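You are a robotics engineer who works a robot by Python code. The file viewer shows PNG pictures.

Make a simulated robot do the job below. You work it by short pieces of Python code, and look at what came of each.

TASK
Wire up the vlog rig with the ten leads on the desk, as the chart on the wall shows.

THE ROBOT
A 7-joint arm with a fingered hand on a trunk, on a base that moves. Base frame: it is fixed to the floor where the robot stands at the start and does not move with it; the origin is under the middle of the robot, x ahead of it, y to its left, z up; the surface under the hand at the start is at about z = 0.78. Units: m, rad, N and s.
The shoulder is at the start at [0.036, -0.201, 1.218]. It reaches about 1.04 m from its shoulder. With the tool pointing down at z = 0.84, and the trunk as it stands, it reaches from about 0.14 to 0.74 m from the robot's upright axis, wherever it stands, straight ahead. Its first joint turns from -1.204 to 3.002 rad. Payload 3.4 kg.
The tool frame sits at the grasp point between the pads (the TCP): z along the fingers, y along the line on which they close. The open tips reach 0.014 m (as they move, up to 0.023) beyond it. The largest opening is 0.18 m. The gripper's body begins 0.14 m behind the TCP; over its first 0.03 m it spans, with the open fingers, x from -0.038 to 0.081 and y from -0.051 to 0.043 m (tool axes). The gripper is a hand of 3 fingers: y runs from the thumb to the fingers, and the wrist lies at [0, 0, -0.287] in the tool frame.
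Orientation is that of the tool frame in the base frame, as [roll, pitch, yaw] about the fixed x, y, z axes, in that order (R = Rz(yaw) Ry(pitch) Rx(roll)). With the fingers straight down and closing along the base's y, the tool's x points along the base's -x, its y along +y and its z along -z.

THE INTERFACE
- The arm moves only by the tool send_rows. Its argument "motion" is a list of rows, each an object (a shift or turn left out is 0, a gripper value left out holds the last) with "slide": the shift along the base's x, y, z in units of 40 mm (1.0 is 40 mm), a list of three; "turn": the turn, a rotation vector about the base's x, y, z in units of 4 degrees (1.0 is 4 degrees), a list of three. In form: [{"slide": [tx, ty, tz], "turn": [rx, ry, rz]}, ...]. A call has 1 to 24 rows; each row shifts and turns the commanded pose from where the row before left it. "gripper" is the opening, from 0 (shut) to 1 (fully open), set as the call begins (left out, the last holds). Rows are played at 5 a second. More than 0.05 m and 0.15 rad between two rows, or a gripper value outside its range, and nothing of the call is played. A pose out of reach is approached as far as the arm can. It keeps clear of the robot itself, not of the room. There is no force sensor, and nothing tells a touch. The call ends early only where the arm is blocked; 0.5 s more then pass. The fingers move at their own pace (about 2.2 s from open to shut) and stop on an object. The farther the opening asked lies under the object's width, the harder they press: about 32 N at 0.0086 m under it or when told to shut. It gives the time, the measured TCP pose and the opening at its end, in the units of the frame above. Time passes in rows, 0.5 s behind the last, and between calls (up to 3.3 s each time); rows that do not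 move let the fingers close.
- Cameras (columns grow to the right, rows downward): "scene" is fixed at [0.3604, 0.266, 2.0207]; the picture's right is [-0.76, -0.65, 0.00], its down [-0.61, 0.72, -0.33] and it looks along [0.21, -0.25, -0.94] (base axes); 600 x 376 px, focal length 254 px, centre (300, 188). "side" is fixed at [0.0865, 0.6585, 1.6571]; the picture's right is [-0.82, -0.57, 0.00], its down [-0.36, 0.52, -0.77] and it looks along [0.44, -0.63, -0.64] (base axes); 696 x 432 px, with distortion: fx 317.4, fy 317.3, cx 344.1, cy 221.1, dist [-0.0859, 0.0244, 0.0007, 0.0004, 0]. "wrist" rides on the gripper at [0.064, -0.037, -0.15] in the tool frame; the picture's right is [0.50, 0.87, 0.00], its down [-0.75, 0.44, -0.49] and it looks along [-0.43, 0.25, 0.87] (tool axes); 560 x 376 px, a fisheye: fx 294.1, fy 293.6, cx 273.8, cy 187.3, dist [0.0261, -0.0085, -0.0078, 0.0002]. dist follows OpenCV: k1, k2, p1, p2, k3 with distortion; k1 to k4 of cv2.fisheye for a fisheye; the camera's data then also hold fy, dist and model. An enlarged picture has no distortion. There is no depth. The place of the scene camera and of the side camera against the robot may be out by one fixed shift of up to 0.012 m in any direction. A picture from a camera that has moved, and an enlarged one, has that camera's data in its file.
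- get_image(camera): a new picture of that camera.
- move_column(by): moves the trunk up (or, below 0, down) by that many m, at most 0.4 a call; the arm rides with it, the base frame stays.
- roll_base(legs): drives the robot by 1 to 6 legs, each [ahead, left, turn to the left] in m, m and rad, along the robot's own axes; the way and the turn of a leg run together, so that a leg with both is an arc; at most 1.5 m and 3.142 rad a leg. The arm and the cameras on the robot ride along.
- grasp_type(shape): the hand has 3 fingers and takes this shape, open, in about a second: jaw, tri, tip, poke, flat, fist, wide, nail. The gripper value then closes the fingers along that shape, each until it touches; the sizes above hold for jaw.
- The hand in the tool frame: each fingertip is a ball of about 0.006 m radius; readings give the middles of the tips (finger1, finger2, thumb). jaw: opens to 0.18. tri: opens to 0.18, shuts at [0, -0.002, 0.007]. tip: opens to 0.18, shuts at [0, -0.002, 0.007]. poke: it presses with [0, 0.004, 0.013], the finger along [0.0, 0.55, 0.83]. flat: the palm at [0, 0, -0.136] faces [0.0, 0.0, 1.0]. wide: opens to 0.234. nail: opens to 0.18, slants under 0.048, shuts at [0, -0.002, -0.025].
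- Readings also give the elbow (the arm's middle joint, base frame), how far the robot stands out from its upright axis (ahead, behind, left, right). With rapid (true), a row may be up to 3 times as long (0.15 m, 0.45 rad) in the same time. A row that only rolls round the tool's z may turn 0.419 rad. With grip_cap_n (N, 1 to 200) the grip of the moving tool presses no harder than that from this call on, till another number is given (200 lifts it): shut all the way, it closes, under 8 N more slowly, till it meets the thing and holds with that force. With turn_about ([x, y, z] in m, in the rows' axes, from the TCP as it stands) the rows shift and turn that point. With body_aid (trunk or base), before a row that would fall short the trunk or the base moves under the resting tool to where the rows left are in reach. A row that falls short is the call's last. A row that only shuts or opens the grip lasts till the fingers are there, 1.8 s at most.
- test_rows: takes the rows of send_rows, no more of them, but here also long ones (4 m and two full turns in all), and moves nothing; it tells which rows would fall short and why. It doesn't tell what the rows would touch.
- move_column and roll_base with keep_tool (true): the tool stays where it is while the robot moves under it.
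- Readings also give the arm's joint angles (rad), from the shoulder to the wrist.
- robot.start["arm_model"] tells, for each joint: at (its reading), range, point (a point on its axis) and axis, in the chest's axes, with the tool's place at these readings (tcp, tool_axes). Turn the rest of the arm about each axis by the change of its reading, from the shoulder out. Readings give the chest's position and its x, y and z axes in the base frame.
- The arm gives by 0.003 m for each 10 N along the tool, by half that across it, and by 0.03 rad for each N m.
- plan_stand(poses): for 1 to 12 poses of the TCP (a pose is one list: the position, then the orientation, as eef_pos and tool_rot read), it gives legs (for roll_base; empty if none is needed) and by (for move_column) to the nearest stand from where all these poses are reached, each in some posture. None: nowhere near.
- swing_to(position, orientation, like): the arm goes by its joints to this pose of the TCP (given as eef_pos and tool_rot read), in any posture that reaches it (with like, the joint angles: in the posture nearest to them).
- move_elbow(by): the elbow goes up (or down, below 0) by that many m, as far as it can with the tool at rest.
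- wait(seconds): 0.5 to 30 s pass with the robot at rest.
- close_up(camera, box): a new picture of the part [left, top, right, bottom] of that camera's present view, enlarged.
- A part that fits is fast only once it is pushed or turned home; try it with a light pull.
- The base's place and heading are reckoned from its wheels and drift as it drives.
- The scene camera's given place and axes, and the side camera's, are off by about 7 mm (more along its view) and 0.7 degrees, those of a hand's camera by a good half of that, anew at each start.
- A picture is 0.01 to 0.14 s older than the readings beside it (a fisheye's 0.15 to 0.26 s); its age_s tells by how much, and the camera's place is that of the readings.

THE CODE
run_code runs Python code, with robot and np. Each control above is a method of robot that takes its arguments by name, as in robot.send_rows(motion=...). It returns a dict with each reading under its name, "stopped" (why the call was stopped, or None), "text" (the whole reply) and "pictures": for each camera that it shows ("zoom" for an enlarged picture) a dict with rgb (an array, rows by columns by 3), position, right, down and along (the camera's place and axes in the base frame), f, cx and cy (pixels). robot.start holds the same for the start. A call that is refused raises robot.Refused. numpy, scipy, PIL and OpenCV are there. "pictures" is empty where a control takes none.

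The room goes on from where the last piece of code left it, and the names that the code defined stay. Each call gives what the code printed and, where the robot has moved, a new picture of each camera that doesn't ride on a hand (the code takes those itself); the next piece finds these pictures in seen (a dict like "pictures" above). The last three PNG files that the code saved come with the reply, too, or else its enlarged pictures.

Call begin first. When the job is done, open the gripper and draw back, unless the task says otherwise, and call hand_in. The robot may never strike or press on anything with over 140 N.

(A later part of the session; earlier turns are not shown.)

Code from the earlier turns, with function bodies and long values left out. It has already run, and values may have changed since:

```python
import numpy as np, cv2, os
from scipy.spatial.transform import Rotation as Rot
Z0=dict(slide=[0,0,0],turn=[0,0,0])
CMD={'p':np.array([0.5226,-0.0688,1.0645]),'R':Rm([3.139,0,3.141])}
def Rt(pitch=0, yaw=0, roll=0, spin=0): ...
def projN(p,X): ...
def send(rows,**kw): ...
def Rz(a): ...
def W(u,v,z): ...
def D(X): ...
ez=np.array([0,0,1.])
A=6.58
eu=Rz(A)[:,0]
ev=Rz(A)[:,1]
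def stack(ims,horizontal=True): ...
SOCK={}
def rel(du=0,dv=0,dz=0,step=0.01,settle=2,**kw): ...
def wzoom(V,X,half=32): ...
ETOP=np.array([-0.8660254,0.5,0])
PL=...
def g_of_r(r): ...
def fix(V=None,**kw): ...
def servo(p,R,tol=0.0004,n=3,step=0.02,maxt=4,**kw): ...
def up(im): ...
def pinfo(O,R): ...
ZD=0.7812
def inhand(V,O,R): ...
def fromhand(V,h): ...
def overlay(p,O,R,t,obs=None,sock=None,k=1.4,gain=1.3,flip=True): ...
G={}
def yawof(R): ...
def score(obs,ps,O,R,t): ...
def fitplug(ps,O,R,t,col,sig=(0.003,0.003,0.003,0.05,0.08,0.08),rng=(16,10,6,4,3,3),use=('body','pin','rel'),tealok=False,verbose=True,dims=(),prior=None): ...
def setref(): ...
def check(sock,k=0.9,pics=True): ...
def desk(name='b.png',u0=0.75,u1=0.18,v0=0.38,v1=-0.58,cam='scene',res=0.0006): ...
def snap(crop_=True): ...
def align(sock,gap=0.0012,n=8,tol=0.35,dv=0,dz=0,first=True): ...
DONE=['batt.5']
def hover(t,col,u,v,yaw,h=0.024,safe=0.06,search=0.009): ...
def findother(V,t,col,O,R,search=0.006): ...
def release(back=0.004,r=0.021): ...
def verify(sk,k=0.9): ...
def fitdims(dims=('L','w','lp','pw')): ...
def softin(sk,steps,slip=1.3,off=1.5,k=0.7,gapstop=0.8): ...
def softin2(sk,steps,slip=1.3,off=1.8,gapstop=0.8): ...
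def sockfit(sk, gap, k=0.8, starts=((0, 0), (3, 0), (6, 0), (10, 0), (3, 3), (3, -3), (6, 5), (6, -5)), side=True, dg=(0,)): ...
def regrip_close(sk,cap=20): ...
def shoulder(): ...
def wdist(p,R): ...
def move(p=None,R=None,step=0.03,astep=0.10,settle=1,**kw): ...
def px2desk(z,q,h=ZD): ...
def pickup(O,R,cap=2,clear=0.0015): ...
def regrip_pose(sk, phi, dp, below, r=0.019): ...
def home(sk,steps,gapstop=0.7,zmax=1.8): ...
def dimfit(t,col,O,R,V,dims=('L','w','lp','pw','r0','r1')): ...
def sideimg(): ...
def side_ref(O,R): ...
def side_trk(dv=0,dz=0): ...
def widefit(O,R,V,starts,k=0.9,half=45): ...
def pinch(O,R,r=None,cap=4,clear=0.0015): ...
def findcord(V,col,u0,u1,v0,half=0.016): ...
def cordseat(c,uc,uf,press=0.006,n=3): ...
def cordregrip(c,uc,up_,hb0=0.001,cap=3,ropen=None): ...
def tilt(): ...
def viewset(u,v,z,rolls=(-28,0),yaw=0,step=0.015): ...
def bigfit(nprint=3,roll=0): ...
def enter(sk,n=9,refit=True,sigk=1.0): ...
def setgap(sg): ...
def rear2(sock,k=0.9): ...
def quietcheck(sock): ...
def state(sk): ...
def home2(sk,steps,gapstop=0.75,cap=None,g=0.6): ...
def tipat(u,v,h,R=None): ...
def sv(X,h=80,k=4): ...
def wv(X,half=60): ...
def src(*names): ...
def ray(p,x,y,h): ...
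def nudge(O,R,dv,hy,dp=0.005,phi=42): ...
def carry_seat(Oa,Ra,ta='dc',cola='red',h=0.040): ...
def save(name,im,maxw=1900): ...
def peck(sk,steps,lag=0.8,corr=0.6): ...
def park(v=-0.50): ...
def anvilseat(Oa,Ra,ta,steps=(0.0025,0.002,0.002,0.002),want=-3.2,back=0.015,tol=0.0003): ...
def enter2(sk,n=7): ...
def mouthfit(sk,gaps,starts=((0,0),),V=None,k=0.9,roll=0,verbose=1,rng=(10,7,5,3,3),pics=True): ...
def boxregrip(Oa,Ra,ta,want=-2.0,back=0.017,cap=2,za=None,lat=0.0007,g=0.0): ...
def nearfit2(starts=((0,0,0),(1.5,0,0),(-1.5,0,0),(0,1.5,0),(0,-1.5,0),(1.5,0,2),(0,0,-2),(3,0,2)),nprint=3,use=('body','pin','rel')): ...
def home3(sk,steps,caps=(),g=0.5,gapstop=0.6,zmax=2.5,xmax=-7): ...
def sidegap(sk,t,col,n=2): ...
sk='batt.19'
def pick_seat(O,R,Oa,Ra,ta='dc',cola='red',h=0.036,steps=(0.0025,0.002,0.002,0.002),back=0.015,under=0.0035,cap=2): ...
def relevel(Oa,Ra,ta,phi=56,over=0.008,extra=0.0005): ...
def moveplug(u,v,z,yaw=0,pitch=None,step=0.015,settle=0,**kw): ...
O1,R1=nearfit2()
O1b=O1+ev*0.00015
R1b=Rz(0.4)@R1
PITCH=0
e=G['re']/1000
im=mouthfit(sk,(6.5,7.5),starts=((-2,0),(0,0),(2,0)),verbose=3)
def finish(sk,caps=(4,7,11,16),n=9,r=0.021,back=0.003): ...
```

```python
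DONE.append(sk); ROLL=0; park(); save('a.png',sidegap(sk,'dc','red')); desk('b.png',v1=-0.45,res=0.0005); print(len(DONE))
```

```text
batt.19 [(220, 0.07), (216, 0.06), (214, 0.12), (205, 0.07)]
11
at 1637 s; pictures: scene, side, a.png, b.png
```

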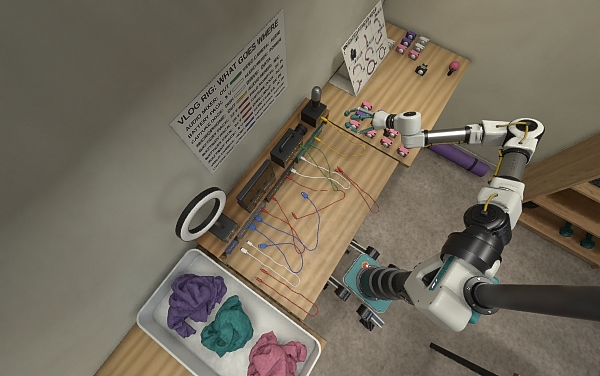

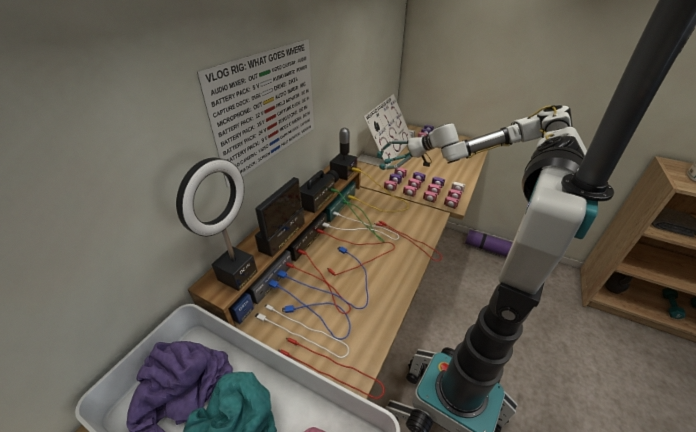

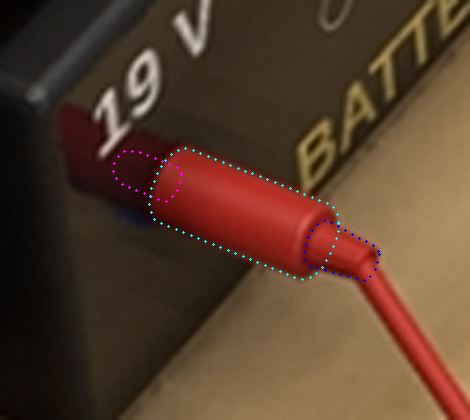

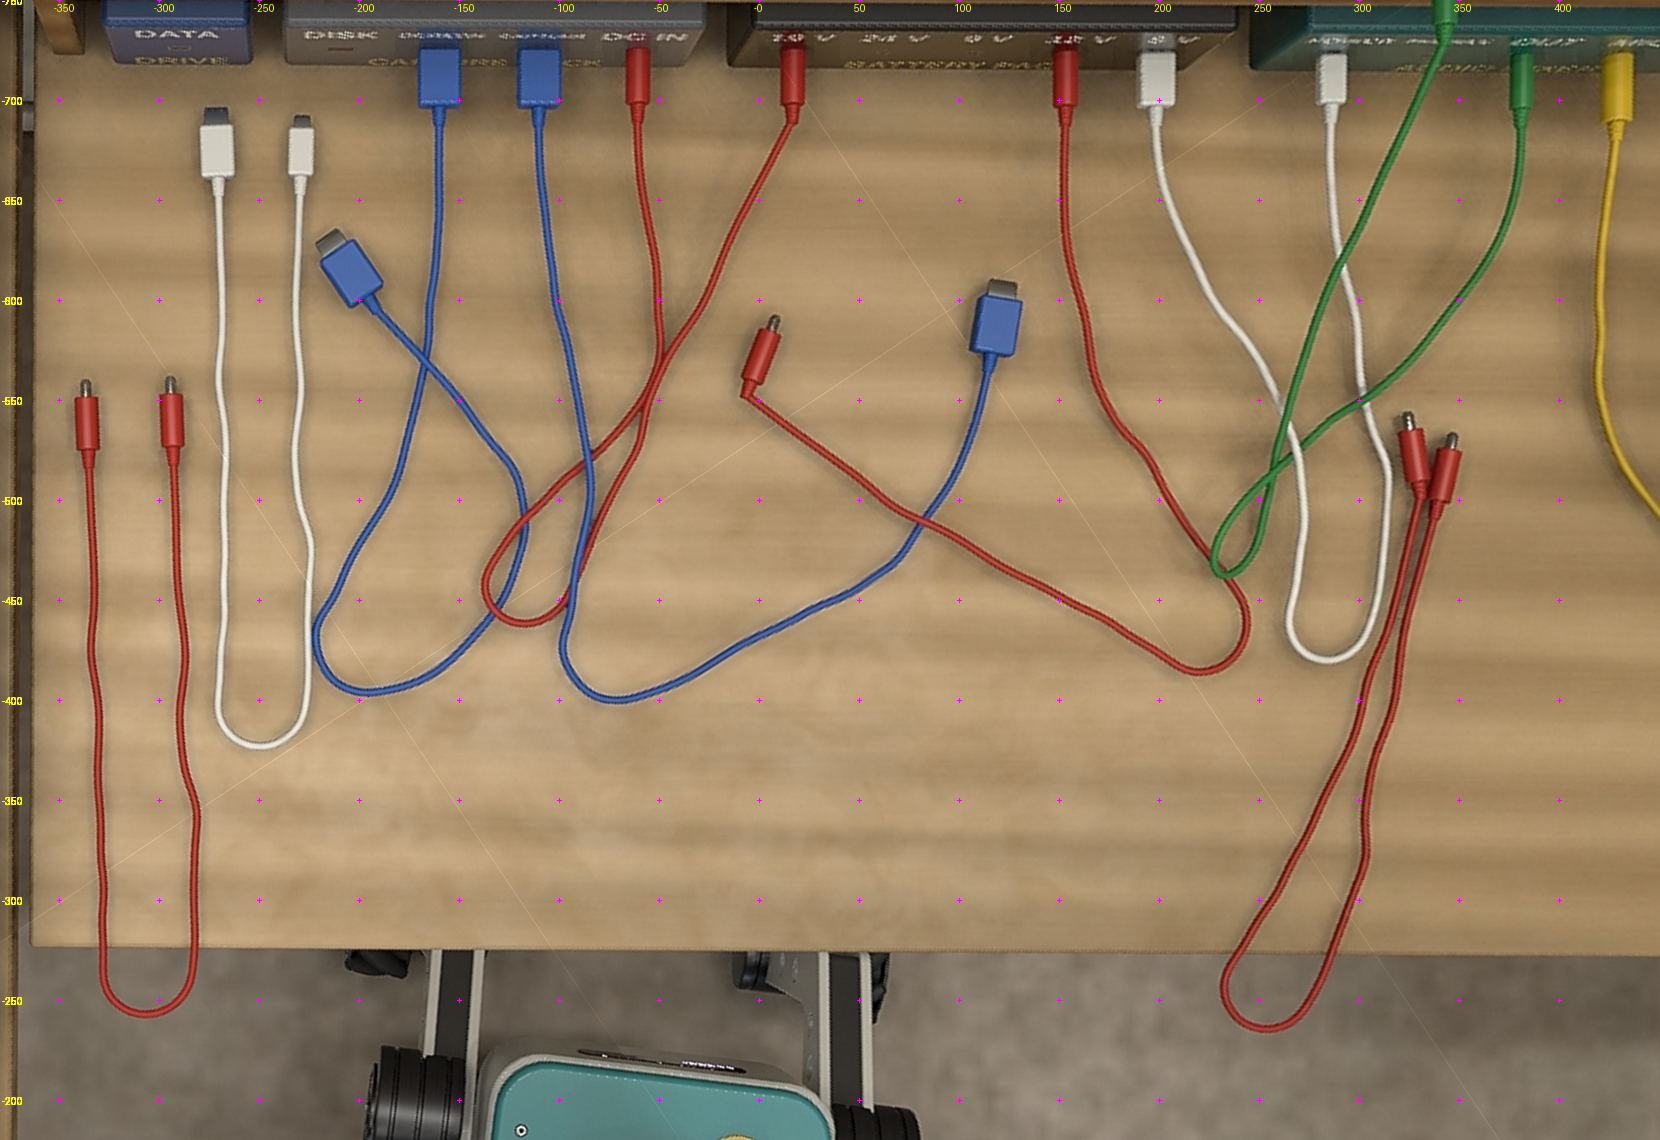

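```python
sk='batt.9'; PHI=55
move(W(0.53,-0.42,0.93),Rt(55,A-10,0,30),settle=0); move(W(0.51,-0.35,0.86),Rt(55,A-10,0,30)); fix(maxt=4)
O,R,im=hover('dc','red',0.520,-0.350,-14,h=0.035,safe=0.05,search=0.005)
V=fix(maxt=4); Ol,Rl,il=findother(V,'dc','red',W(0.529,-0.329,0.787),Rz(A+10),search=0.004)
z=wzoom(V,O-R[:,0]*0.02,100); save('a.png',stack([im,il,up(z['rgb'])]))
```

```text
coarse [ 516.4 -348.4  -12.4] -0.78
 fit 0body:125/128 0rel:36/40 sd [0.46 0.13 0.16 0.01 0.18 0.12]
O [ 516.1 -348.2  787.4] yaw -12.3 pitch(up) 0.4 roll -0.0
 coarse [ 526.6 -328.7    8.6] -0.81
 fit 0body:135/140 0pin:3/4 0rel:9/16 sd [0.49 0.07 0.16 0.01 0.22 0.19]
O [ 525.8 -328.5  787.2] yaw 8.9 pitch(up) -0.4 roll 0.0
at 1642 s; pictures: scene, side, a.png
```

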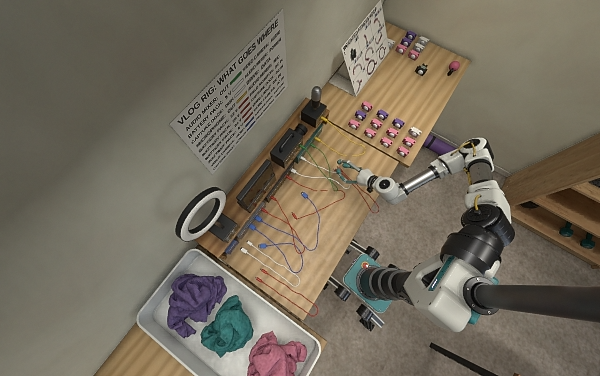

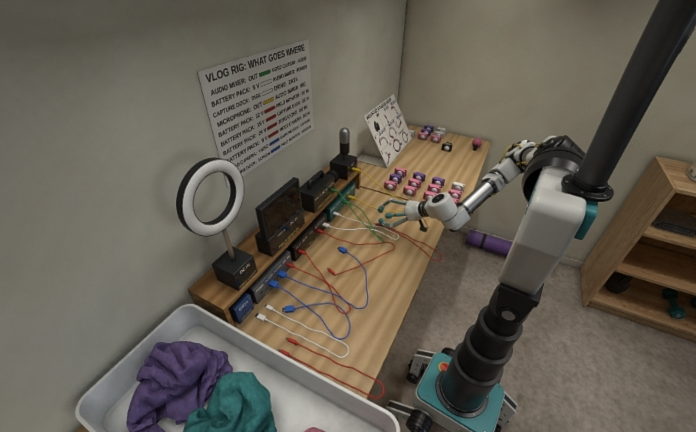

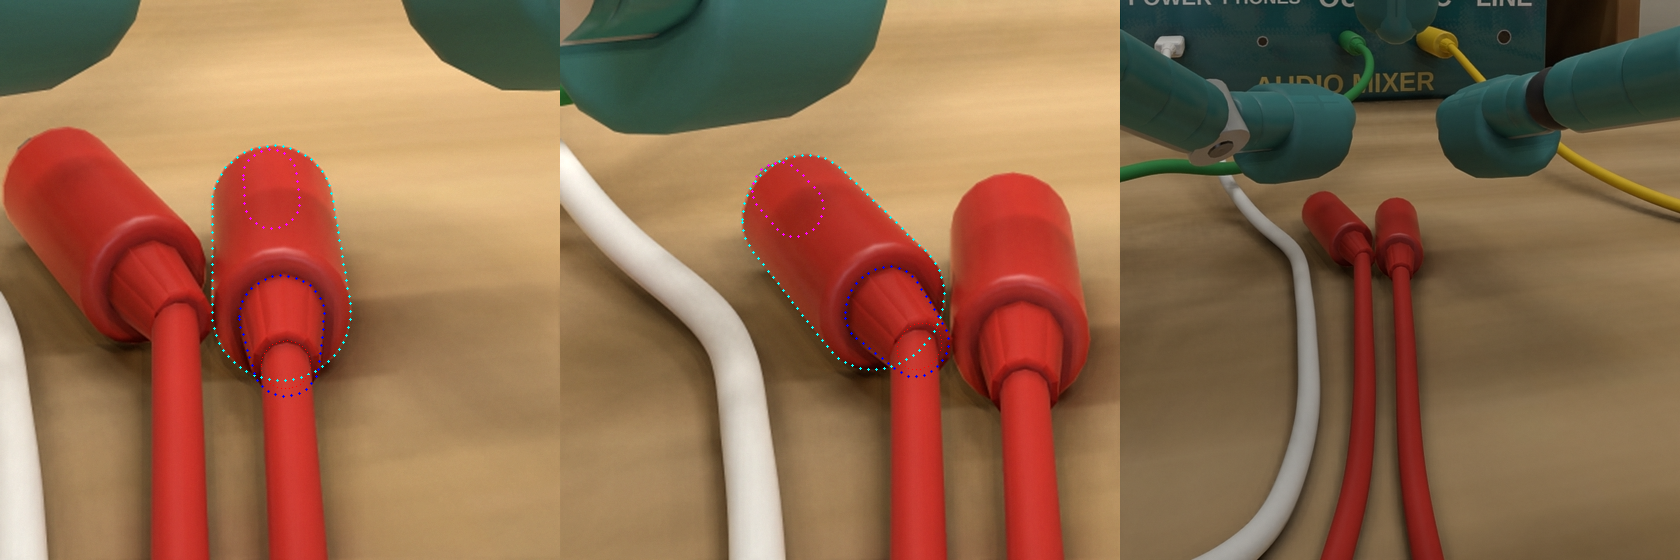

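```python
def cradle(O,R,path,dp=0.012,phi=38,press=0.0012,r=0.0078):
    t=G['t']; send([Z0],gripper=g_of_r(r),grip_cap_n=3); yaw=yawof(R); Rg=Rt(phi,A+yaw,0,30); h=np.sqrt((PL[t]['w']/2+0.006)**2-(0.866*r)**2)
    P_=O-R[:,0]*dp; tool=lambda X,Rg:X-Rg@(-r/2*ETOP+np.array([0,0,0.007]))
    move(tool(P_+ez*(h+0.02),Rg),Rg,step=0.012); servo(tool(P_+ez*(h+0.004),Rg),Rg,n=3,step=0.008,tol=0.0007); rel(dz=-0.004-press,step=0.002); ims=[snap()]
    p0=CMD['p'].copy(); c=P_.copy()
    for du,dv,dy in path:
        Q=Rz(dy); move(c+eu*du+ev*dv+Q@(p0-c),Q@Rg,step=0.005,astep=0.05,settle=1)
    send([Z0]); ims.append(snap()); rel(dz=0.025,step=0.008)
    return stack(ims)
a=cradle(O,R,[(-0.004,-0.018,0),(-0.006,-0.036,0)])
O,R,im=hover('dc','red',0.510,-0.384,-14,h=0.03,safe=0.04,search=0.012)
V=fix(maxt=4); z=wzoom(V,W(0.50,-0.36,ZD),100); save('a.png',stack([a,im,up(z['rgb'])]))
```

```text
servo [-0.27 -0.49  0.06] [-0.48  0.09 -0.32] 81
 servo [ 0.7   0.29 -0.52] [ 0.25 -0.02  0.2 ] 82
 servo [-0.39  0.28  0.23] [ 0.28 -0.01  0.19] 82
1649.6 sides [6.6 7.9] top 8.1 z [6.3 7.  8.9] 0.0028
1653.6 sides [7.6 8.8] top 8.1 z [7. 7. 7.] 0.0057
 coarse [ 509.3 -385.6  -20. ] -0.9
 fit 0body:127/130 0rel:36/38 sd [0.45 0.13 0.16 0.01 0.18 0.11]
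O [ 509.4 -385.8  787.1] yaw -20.4 pitch(up) 0.4 roll 0.0
at 1657 s; pictures: scene, side, a.png
```

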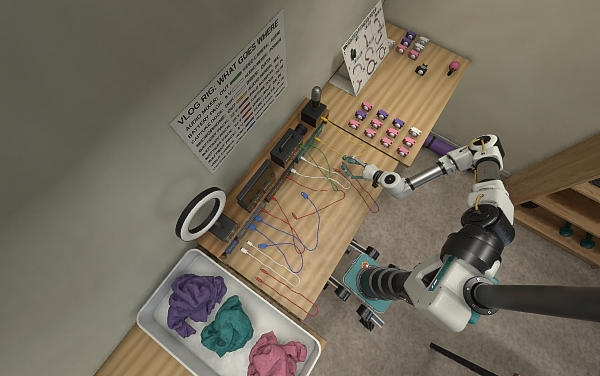

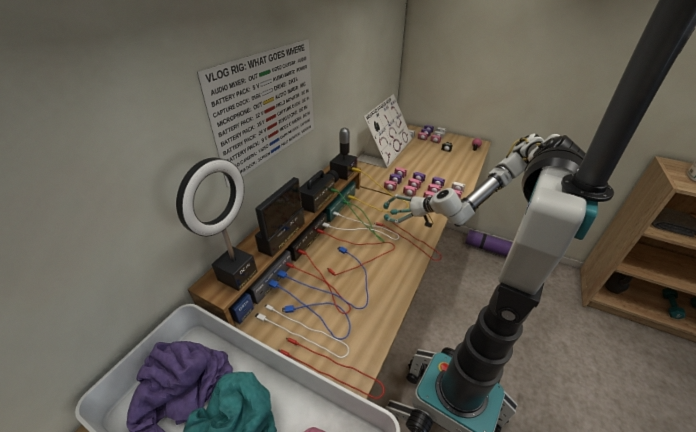

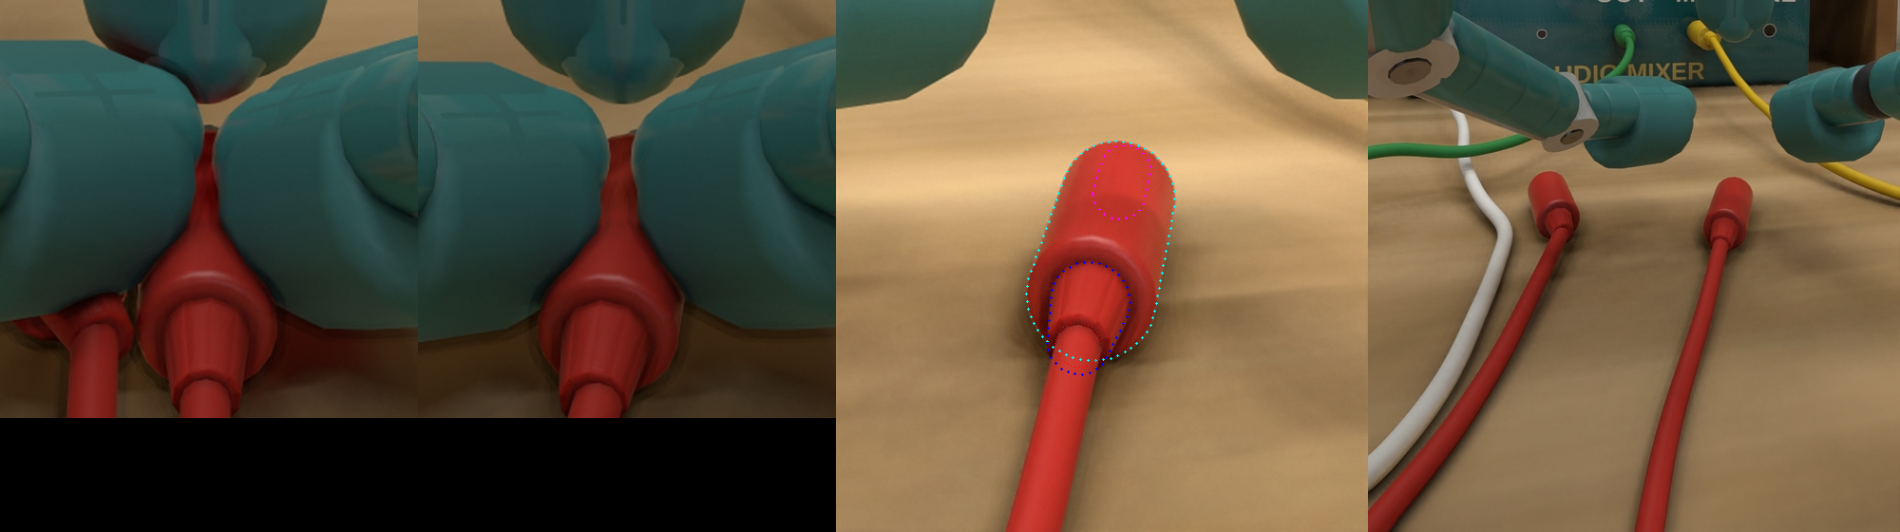

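```python
Oa,Ra,il=findother(V,'dc','red',Ol,Rl,search=0.003)
O,R,im=hover('dc','red',0.5094,-0.3858,-20.4,safe=0.03,search=0.003)
pick_seat(O,R,Oa,Ra,under=0.0031,steps=(0.0025,0.002,0.0015,0.001))
```

```text
coarse [ 526.8 -329.8    8.2] -0.9
 fit 0body:117/118 0rel:33/36 sd [0.58 0.04 0.18 0.01 0.2  0.12]
O [ 527.3 -329.7  787. ] yaw 8.3 pitch(up) 0.3 roll -0.0
 coarse [ 509.6 -385.8  -20.4] -0.9
 fit 0body:116/119 0rel:39/40 sd [0.46 0.18 0.14 0.01 0.18 0.12]
O [ 509.1 -385.6  787.4] yaw -20.5 pitch(up) 0.3 roll 0.0
 servo [ 0.2   0.35 -0.68] [ 0.01 -0.24 -0.28] 49
 servo [-0.25  0.24  0.01] [-0.28  0.21  0.14] 48
 down (array([ 0.16, -0.54,  0.13]), array([-0.08, -0.21,  0.14])) [15.8 14.7 14.7]
 fit 0body:119/119 0rel:42/44 sd [0.41 0.15 0.07 0.01 0.14 0.1 ]
O [ 509.3 -385.7  787.2] yaw -20.4 pitch(up) 0.3 roll -0.0
 fit 0body:71/73 0rel:44/47 sd [0.48 0.19 0.09 0.01 0.15 0.14]
balls in plug frame [[-18.0, 11.0, 1.2], [-11.4, 2.1, 15.3], [-18.7, -9.4, 0.5]]
[11.3  9.8 12.4] [ 0.02 -0.14 -0.71]
1668.0 sc 190 O [ 509.3 -387.3  799.6] yaw -22.1 pitch(up) 0.5 roll 0.1 [11.3  9.8 12.4] n 52
balls in plug frame [[-17.6, 11.5, 1.7], [-10.9, 2.6, 15.8], [-18.2, -8.9, 1.0]]
ok True
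WEAK localisation 0
1671.9 sc 228 O [ 526.8 -332.4  818. ] yaw 5.9 pitch(up) 1.9 roll 0.2 [11.3  9.8 12.4] n 0
balls in plug frame [[-19.1, 11.7, 2.0], [-11.6, 3.0, 15.8], [-19.1, -8.7, 1.3]]
 coarse [ 525.1 -335.1    8.7] -0.83
 fit 0body:100/102 0rel:20/32 sd [0.57 0.09 0.19 0.01 0.24 0.13]
O [ 526.6 -334.6  786.5] yaw 9.2 pitch(up) 0.2 roll -0.0
  off anvil 0.98  h 1.52
  off anvil 0.83  h 1.66
  off anvil -0.41  h 1.71
  off anvil -0.60  h 1.64
1677.2 sides [11.3 12.4] top 9.8 z [8.4 5.4 7.7] 0.0126
  hand sank 1.62 off anvil 0.03 pads at 0.5
1679.3 sides [11.3 12.4] top 9.8 z [8.4 5.4 7.7] 0.0126
  hand sank 3.61 off anvil 0.04 pads at -0.9
1680.4 sides [11.2 12.4] top 9.8 z [7.  5.4 7.7] 0.0127
  hand sank 4.22 off anvil -0.63 pads at -1.5
1681.3 sides [11.2 12.4] top 10.6 z [7.  6.  7.7] 0.0127
  hand sank 5.03 off anvil -0.35 pads at -2.6
1682.6 sides [11.1 12.4] top 10.9 z [6.7 7.4 7.7] 0.0128
1685.6 sc 239 O [ 529.9 -333.3  818.9] yaw 11.6 pitch(up) -5.0 roll 0.2 [11.3  9.8 12.4] n 51
balls in plug frame [[-18.3, 11.4, -2.4], [-11.0, 1.3, 11.3], [-18.1, -8.9, -3.5]]
at 1686 s; pictures: scene, side, a.png, b.png, c.png
```

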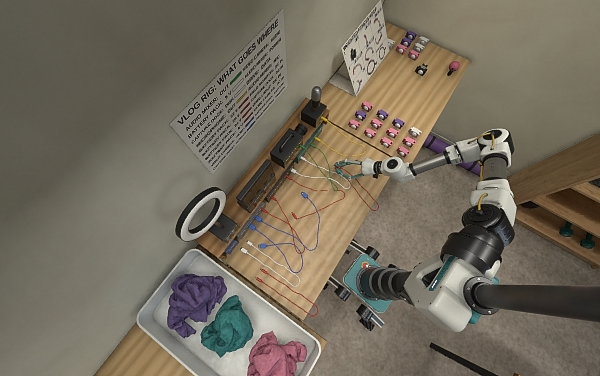

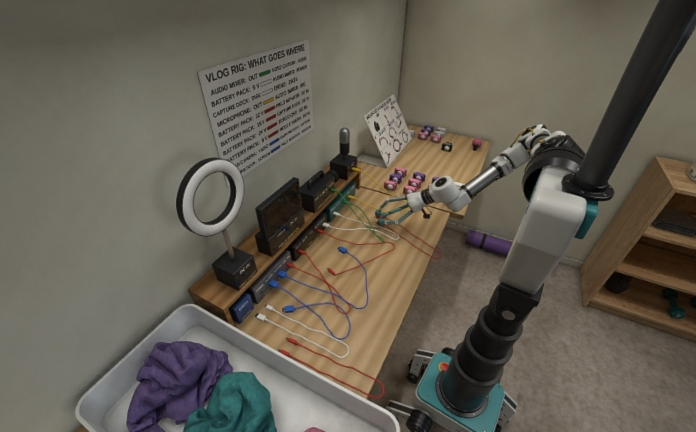

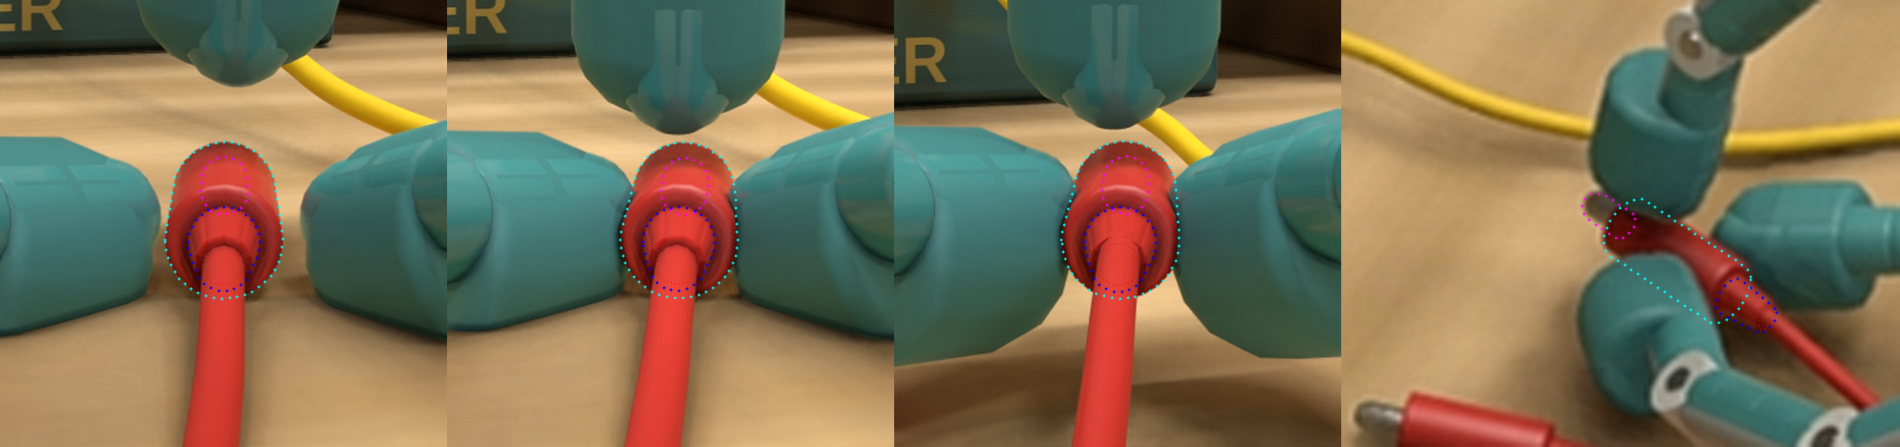

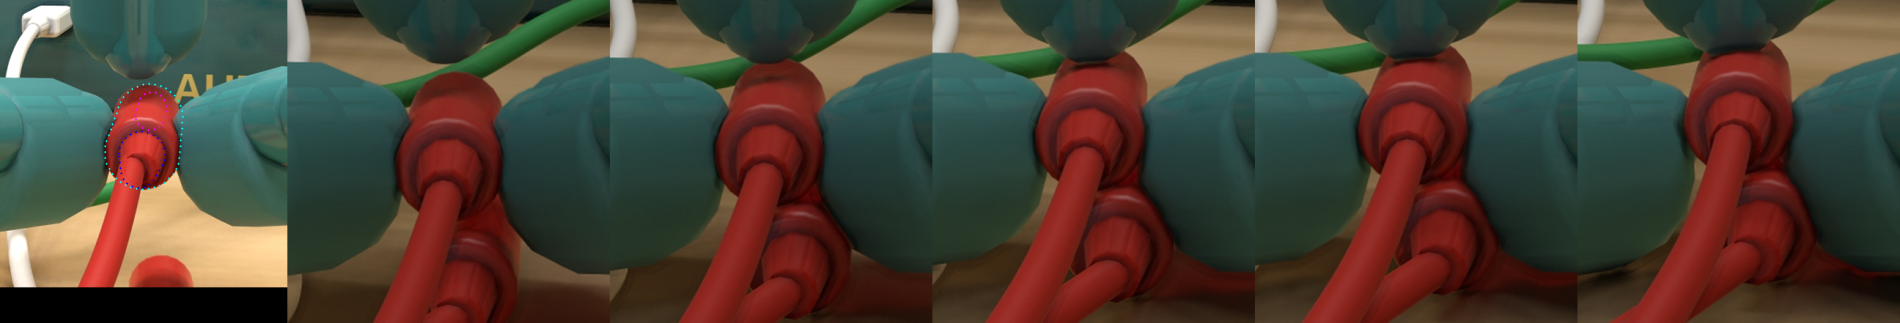

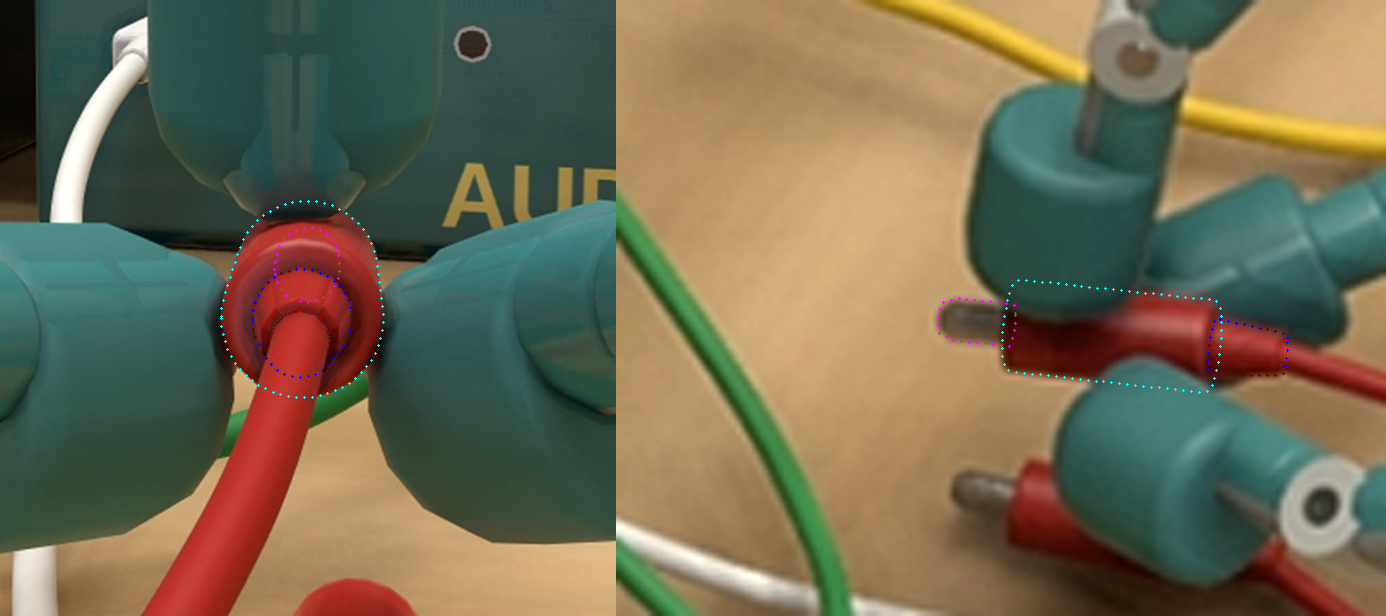

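```python
moveplug(0.535,-0.333,0.86,5,step=0.012); moveplug(0.548,-0.31,0.888,0,step=0.012); moveplug(0.548,-0.17,0.888,0,step=0.012); moveplug(0.60,-0.11,0.87,8,step=0.012,settle=2); fix(maxt=4)
viewset(0.625,-0.085,0.845,yaw=12,step=0.012); im=bigfit(); save('a.png',im)
```

```text
n [88, 80]
 fit 0body:31/42 0rel:52/60 1body:36/37 1pin:27/27 2body:22/22 2pin:27/27 sd [0.1  0.07 0.07 0.01 0.18 0.16]
sc 447 O [625.7 -83.3 843.7] yaw 14.6 pitch(up) -2.9 roll 0.1
sc 442 O [625.7 -83.3 843.7] yaw 14.5 pitch(up) -2.8 roll -0.1
sc 439 O [625.8 -83.4 843.7] yaw 14.3 pitch(up) -2.9 roll -0.1
balls in plug frame [[-17.9, 11.0, -2.5], [-11.9, 1.5, 11.1], [-18.6, -9.4, -3.6]]
tilt 60.0
at 1699 s; pictures: scene, side, a.png
```

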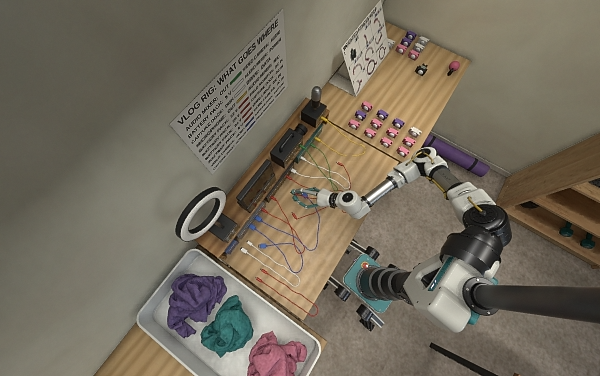

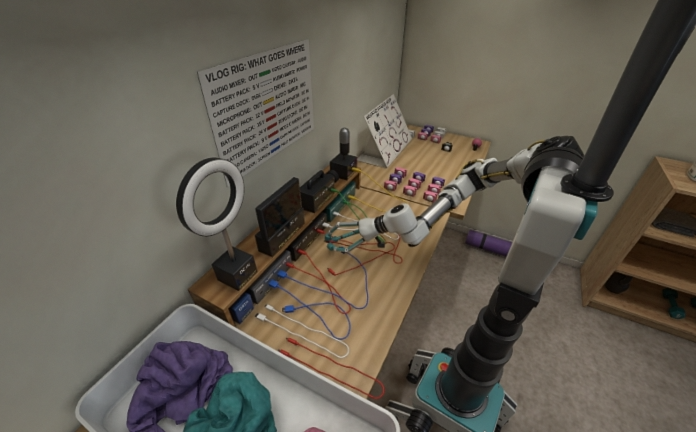

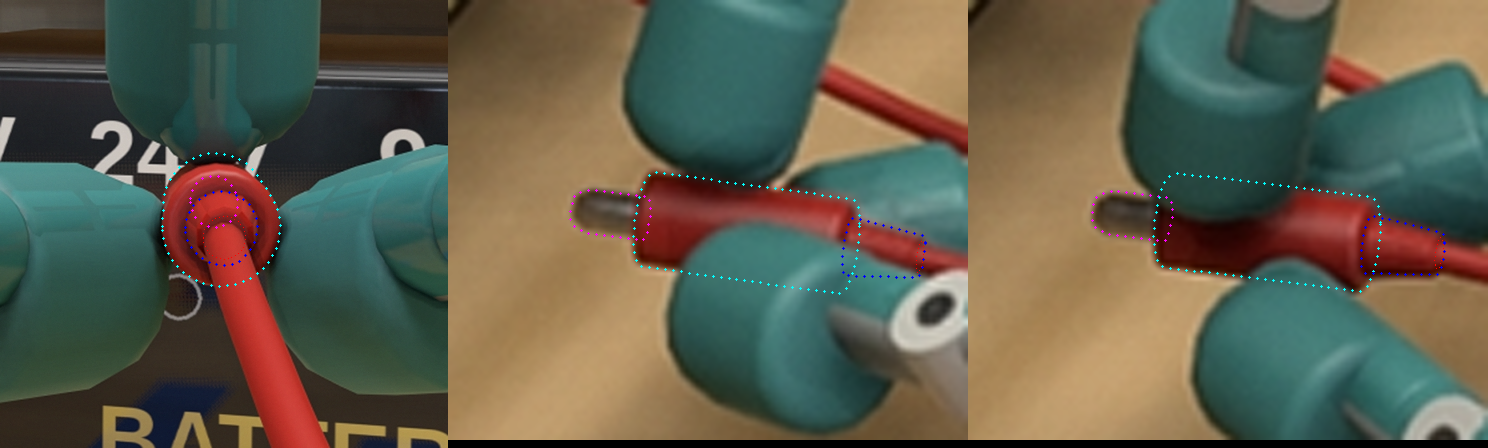

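```python
def approach(sk,roll=0,maxtilt=66.5,u=0.65,dz=0.012):
    global PITCH,ROLL
    PITCH=min(0,maxtilt-tilt()); ROLL=roll; print('PITCH %.1f'%PITCH)
    moveplug(u,SOCK[sk][1],SOCK[sk][2]+dz,0,step=0.012,settle=2); check(sk,pics=False)
    align(sk,gap=0.002,n=3,tol=0.4); check(sk); O1,R1=nearfit2(); save('a.png',G['im']); return O1,R1
O1,R1=approach(sk,roll=0)
```

```text
PITCH 0.0
1700.7 tip [-45.38   0.52  12.75] gap 54.4 ypr 0.2 0.0 0.1 rear shift left -0.14 up -0.22 (0.95) [11.3  9.4 12.4] n 79
1702.7 tip [-13.02  -0.21  -1.35] gap 22.0 ypr -0.1 -0.1 0.1 rear shift left -0.31 up -0.25 (0.93) [11.3  9.3 12.4] n 68
1704.2 tip [-4.69  0.21  1.32] gap 13.7 ypr -0.1 0.2 -0.2 rear shift left 0.09 up 0.23 (0.81) [11.3  9.7 12.4] n 71
1705.2 tip [-1.95 -0.72 -0.28] gap 10.9 ypr -0.1 0.2 -0.2 rear shift left -0.00 up 0.18 (0.94) [11.3  9.7 12.4] n 63
1705.8 tip [-2.07 -0.5  -0.23] gap 11.1 ypr -0.1 0.1 -0.2 rear shift left 0.06 up 0.19 (0.78) [11.1  9.7 12.4] n 65
1706.5 tip [-2.   -0.21  0.05] gap 11.0 ypr -0.1 0.2 -0.2 rear shift left 0.76 up 0.27 (0.92) [11.1 10.1 12.4] n 65
1706.5 tip [-2.   -0.21  0.05] gap 11.0 ypr -0.1 0.2 -0.2 rear shift left 0.76 up 0.27 (0.92) [11.1 10.1 12.4] n 65
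sc 161 O [ 694.1 -103.7  816.8] yaw -1.8 pitch(up) 0.7 roll 1.8 tip [-1.   -0.65  0.57]
sc 161 O [ 694.3 -104.2  816.4] yaw -2.9 pitch(up) -0.3 roll -0.2 tip [-0.82 -1.35 -0.04]
sc 160 O [ 694.3 -104.7  815.8] yaw -4.2 pitch(up) -1.5 roll -0.2 tip [-0.82 -2.09 -0.8 ]
at 1707 s; pictures: scene, side, a.png
```

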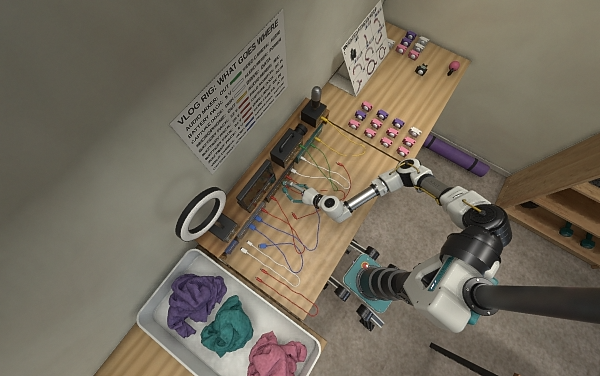

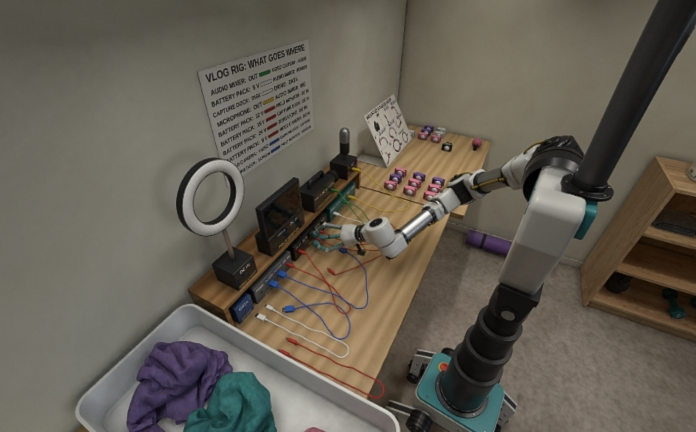

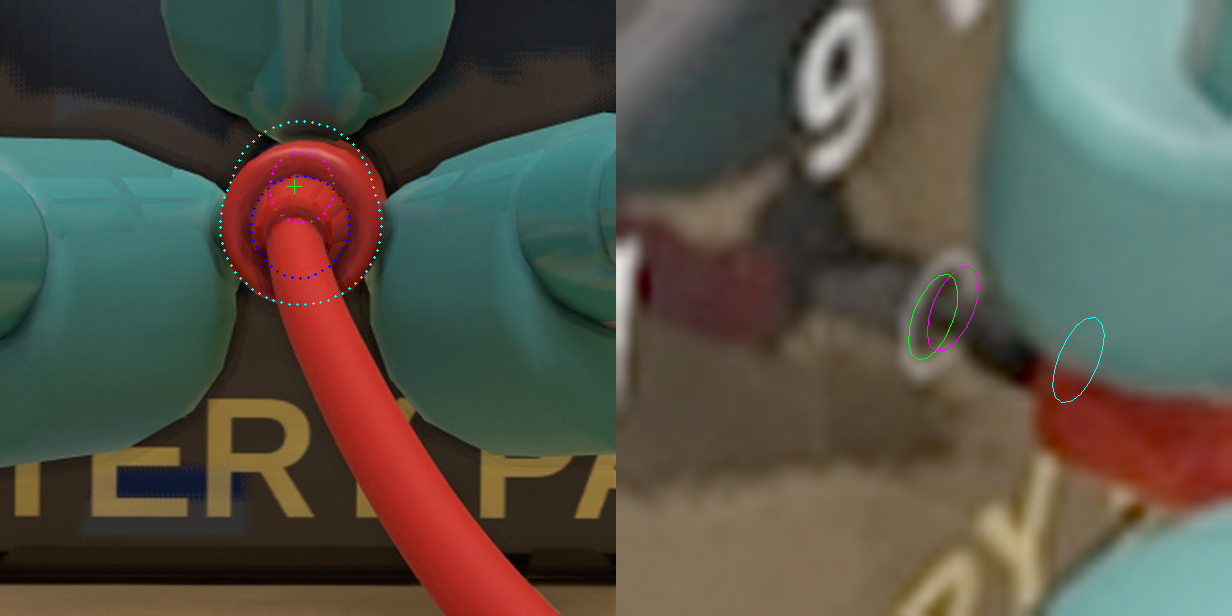

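```python
def cands(starts,k=2.2):
    t=G['t']; m=PL[t]; O,R=fromhand(G['V'],G['H']); ps=[G['z'],G['zs']]; res=[]; P_=O-R[:,0]*m['dp']
    for dp_,dy in starts:
        R_=R@Rot.from_euler('yz',[-dp_,dy],degrees=True).as_matrix()
        try:
            O1,R1,obs=fitplug(ps,P_+R_[:,0]*m['dp'],R_,t,G['col'],sig=(0.0015,0.0015,0.0015,0.04,0.03,0.03),rng=(6,5,4,3),verbose=False); res.append((score(obs,ps,O1,R1,t),O1,R1))
        except Exception: pass
    ims=[]
    for i,(s,o,r) in enumerate(res):
        print(i,'sc %d'%s,pinfo(o,r),'tip',((D(o+r[:,0]*m['lp'])-SOCK[sk])*1000).round(2))
        im=overlay(G['z'],o,r,t,k=k,gain=2.2); c=np.round((np.array([559,559])-projN(G['z'],o-r[:,0]*m['L']*0.7)[0])*k).astype(int); ims.append(im[max(0,c[1]-230):c[1]+230,c[0]-230:c[0]+230])
    G['im']=stack(ims); return res
rel(du=-0.003,step=0.0015,settle=3); check(sk); res=cands([(0,0),(-1.5,-2),(-3,-4),(-4.5,-6)]); save('a.png',G['im'])
```

```text
1707.6 tip [-4.49  0.47  0.13] gap 13.5 ypr -0.1 0.2 -0.2 rear shift left 0.53 up 0.18 (0.84) [11.1 10.1 12.4] n 66
0 sc 184 O [ 690.8 -103.9  815.6] yaw -3.3 pitch(up) -2.1 roll -0.3 tip [-4.4  -1.11 -1.13]
1 sc 184 O [ 690.8 -104.   815.4] yaw -3.6 pitch(up) -2.4 roll -0.2 tip [-4.32 -1.25 -1.33]
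2 sc 197 O [ 690.9 -104.   815.4] yaw -3.6 pitch(up) -2.5 roll -0.2 tip [-4.31 -1.28 -1.38]
3 sc 195 O [ 691.  -104.1  815.2] yaw -3.8 pitch(up) -3.1 roll -0.0 tip [-4.22 -1.43 -1.71]
at 1708 s; pictures: scene, side, a.png
```

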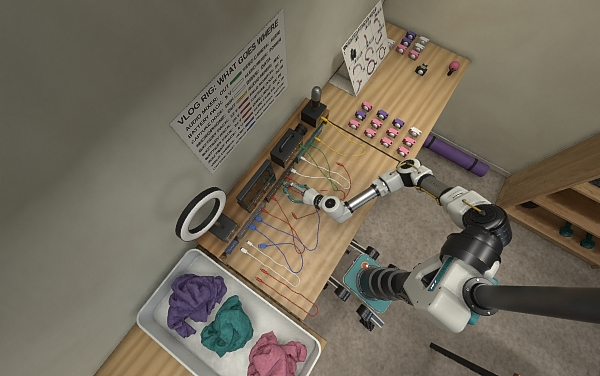

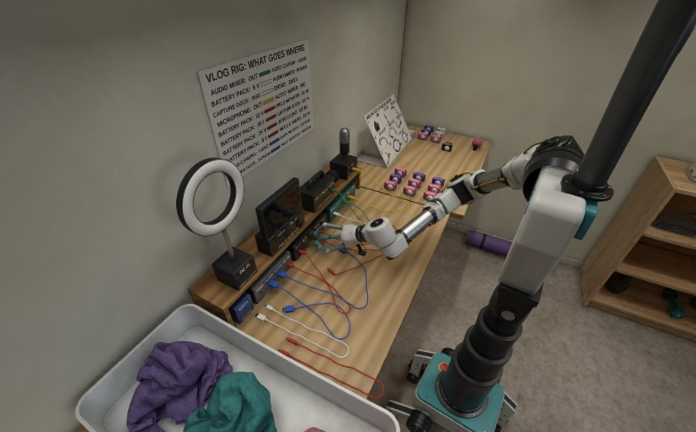

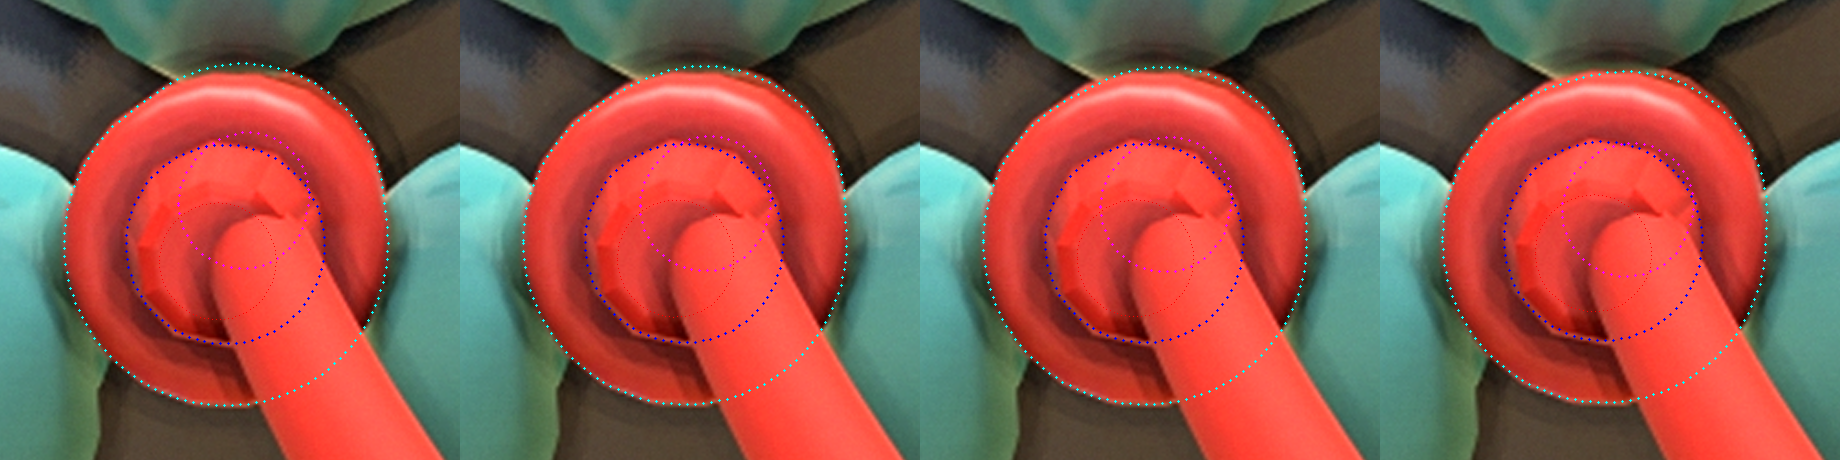

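```python
G['H']=inhand(G['V'],res[3][1],res[3][2]); setref(); print(tilt())
align(sk,gap=0.0025,n=3,tol=0.4); check(sk); res=cands([(0,0),(-1.5,-2),(1.5,2)]); save('b.png',G['im'])
s,O1,R1=max(res,key=lambda a:a[0]); G['H']=inhand(G['V'],O1,R1); setref(); check(sk,pics=False)
im=enter2(sk); save('a.png',im)
```

```text
63.21709656131185
1709.2 tip [-13.28   0.77  -0.08] gap 22.3 ypr 0.0 -0.0 0.0 rear shift left -1.16 up -0.07 (0.76) [11.2  8.9 12.4] n 73
1710.7 tip [-4.11 -0.36 -0.33] gap 13.1 ypr 0.0 -0.0 0.0 rear shift left -1.18 up -0.07 (0.64) [11.2  8.9 12.4] n 76
1711.4 tip [-3.24  0.12 -0.63] gap 12.2 ypr 0.0 -0.0 0.0 rear shift left -0.73 up 0.21 (0.69) [11.2  8.9 12.4] n 74
1712.1 tip [-2.88  0.12  0.04] gap 11.9 ypr 0.0 -0.0 0.0 rear shift left -0.72 up 0.22 (0.71) [11.2  8.9 12.4] n 77
1712.1 tip [-2.88  0.12  0.04] gap 11.9 ypr 0.0 -0.0 0.0 rear shift left -0.71 up 0.23 (0.71) [11.2  8.9 12.4] n 77
0 sc 185 O [ 692.  -102.9  816.6] yaw 1.8 pitch(up) -0.6 roll 0.1 tip [-3.14  0.69  0.08]
1 sc 200 O [ 692.8 -103.9  815.4] yaw -0.2 pitch(up) -2.7 roll 0.1 tip [-2.37 -0.67 -1.41]
2 sc 213 O [ 691.6 -102.3  817. ] yaw 3.5 pitch(up) 0.8 roll 0.0 tip [-3.57  1.59  0.75]
1712.1 tip [-3.58  1.59  0.75] gap 12.6 ypr 3.5 0.8 0.0 rear shift left 0.00 up -0.00 (0.99) [11.2  8.9 12.4] n 76
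1713.2 tip [-1.13  0.07  0.61] gap 10.1 ypr 3.5 0.8 0.0 rear shift left 0.02 up -0.03 (0.98) [11.2  9.6 12.4] n 73
1714.0 tip [-1.05 -0.13  0.38] gap 10.0 ypr 3.5 0.8 0.0 rear shift left 0.20 up 0.14 (0.95) [11.2  9.6 12.4] n 71
1714.7 tip [-0.89 -0.17  0.19] gap 9.9 ypr 3.5 0.8 0.0 rear shift left 0.27 up 0.28 (0.94) [11.2 10.4 12.4] n 71
   SIDE gap 9.9 (moved 0.0, z 0.0) ncc 1.00
1715.7 tip [-0.72 -0.25  0.08] gap 9.7 ypr 3.5 0.8 0.0 rear shift left 0.23 up -0.01 (0.93) [11.2 10.4 12.4] n 71
   SIDE gap 9.7 (moved 0.1, z -0.3) ncc 0.99
1716.6 tip [ 0.32 -0.17 -0.57] gap 8.7 ypr 3.5 0.8 0.0 rear shift left 0.11 up -0.27 (0.83) [11.2 10.4 12.4] n 71
   SIDE gap 9.2 (moved 0.6, z -0.7) ncc 0.99
1717.5 tip [ 1.04 -0.5   0.12] gap 7.9 ypr 3.5 0.8 0.0 rear shift left 0.07 up 0.15 (0.91) [11.2 10.4 12.4] n 74
   SIDE gap 8.6 (moved 1.3, z 0.1) ncc 0.99
1718.4 tip [1.5  0.01 0.27] gap 7.5 ypr 3.5 0.8 0.0 rear shift left 0.23 up 0.06 (0.82) [11.2 10.4 12.4] n 73
   SIDE gap 8.0 (moved 1.8, z -0.5) ncc 0.99
  blocked
balls in plug frame [[-18.0, 10.6, -3.3], [-11.7, 1.4, 12.3], [-18.2, -9.1, -3.6]]
at 1718 s; pictures: scene, side, b.png, a.png
```

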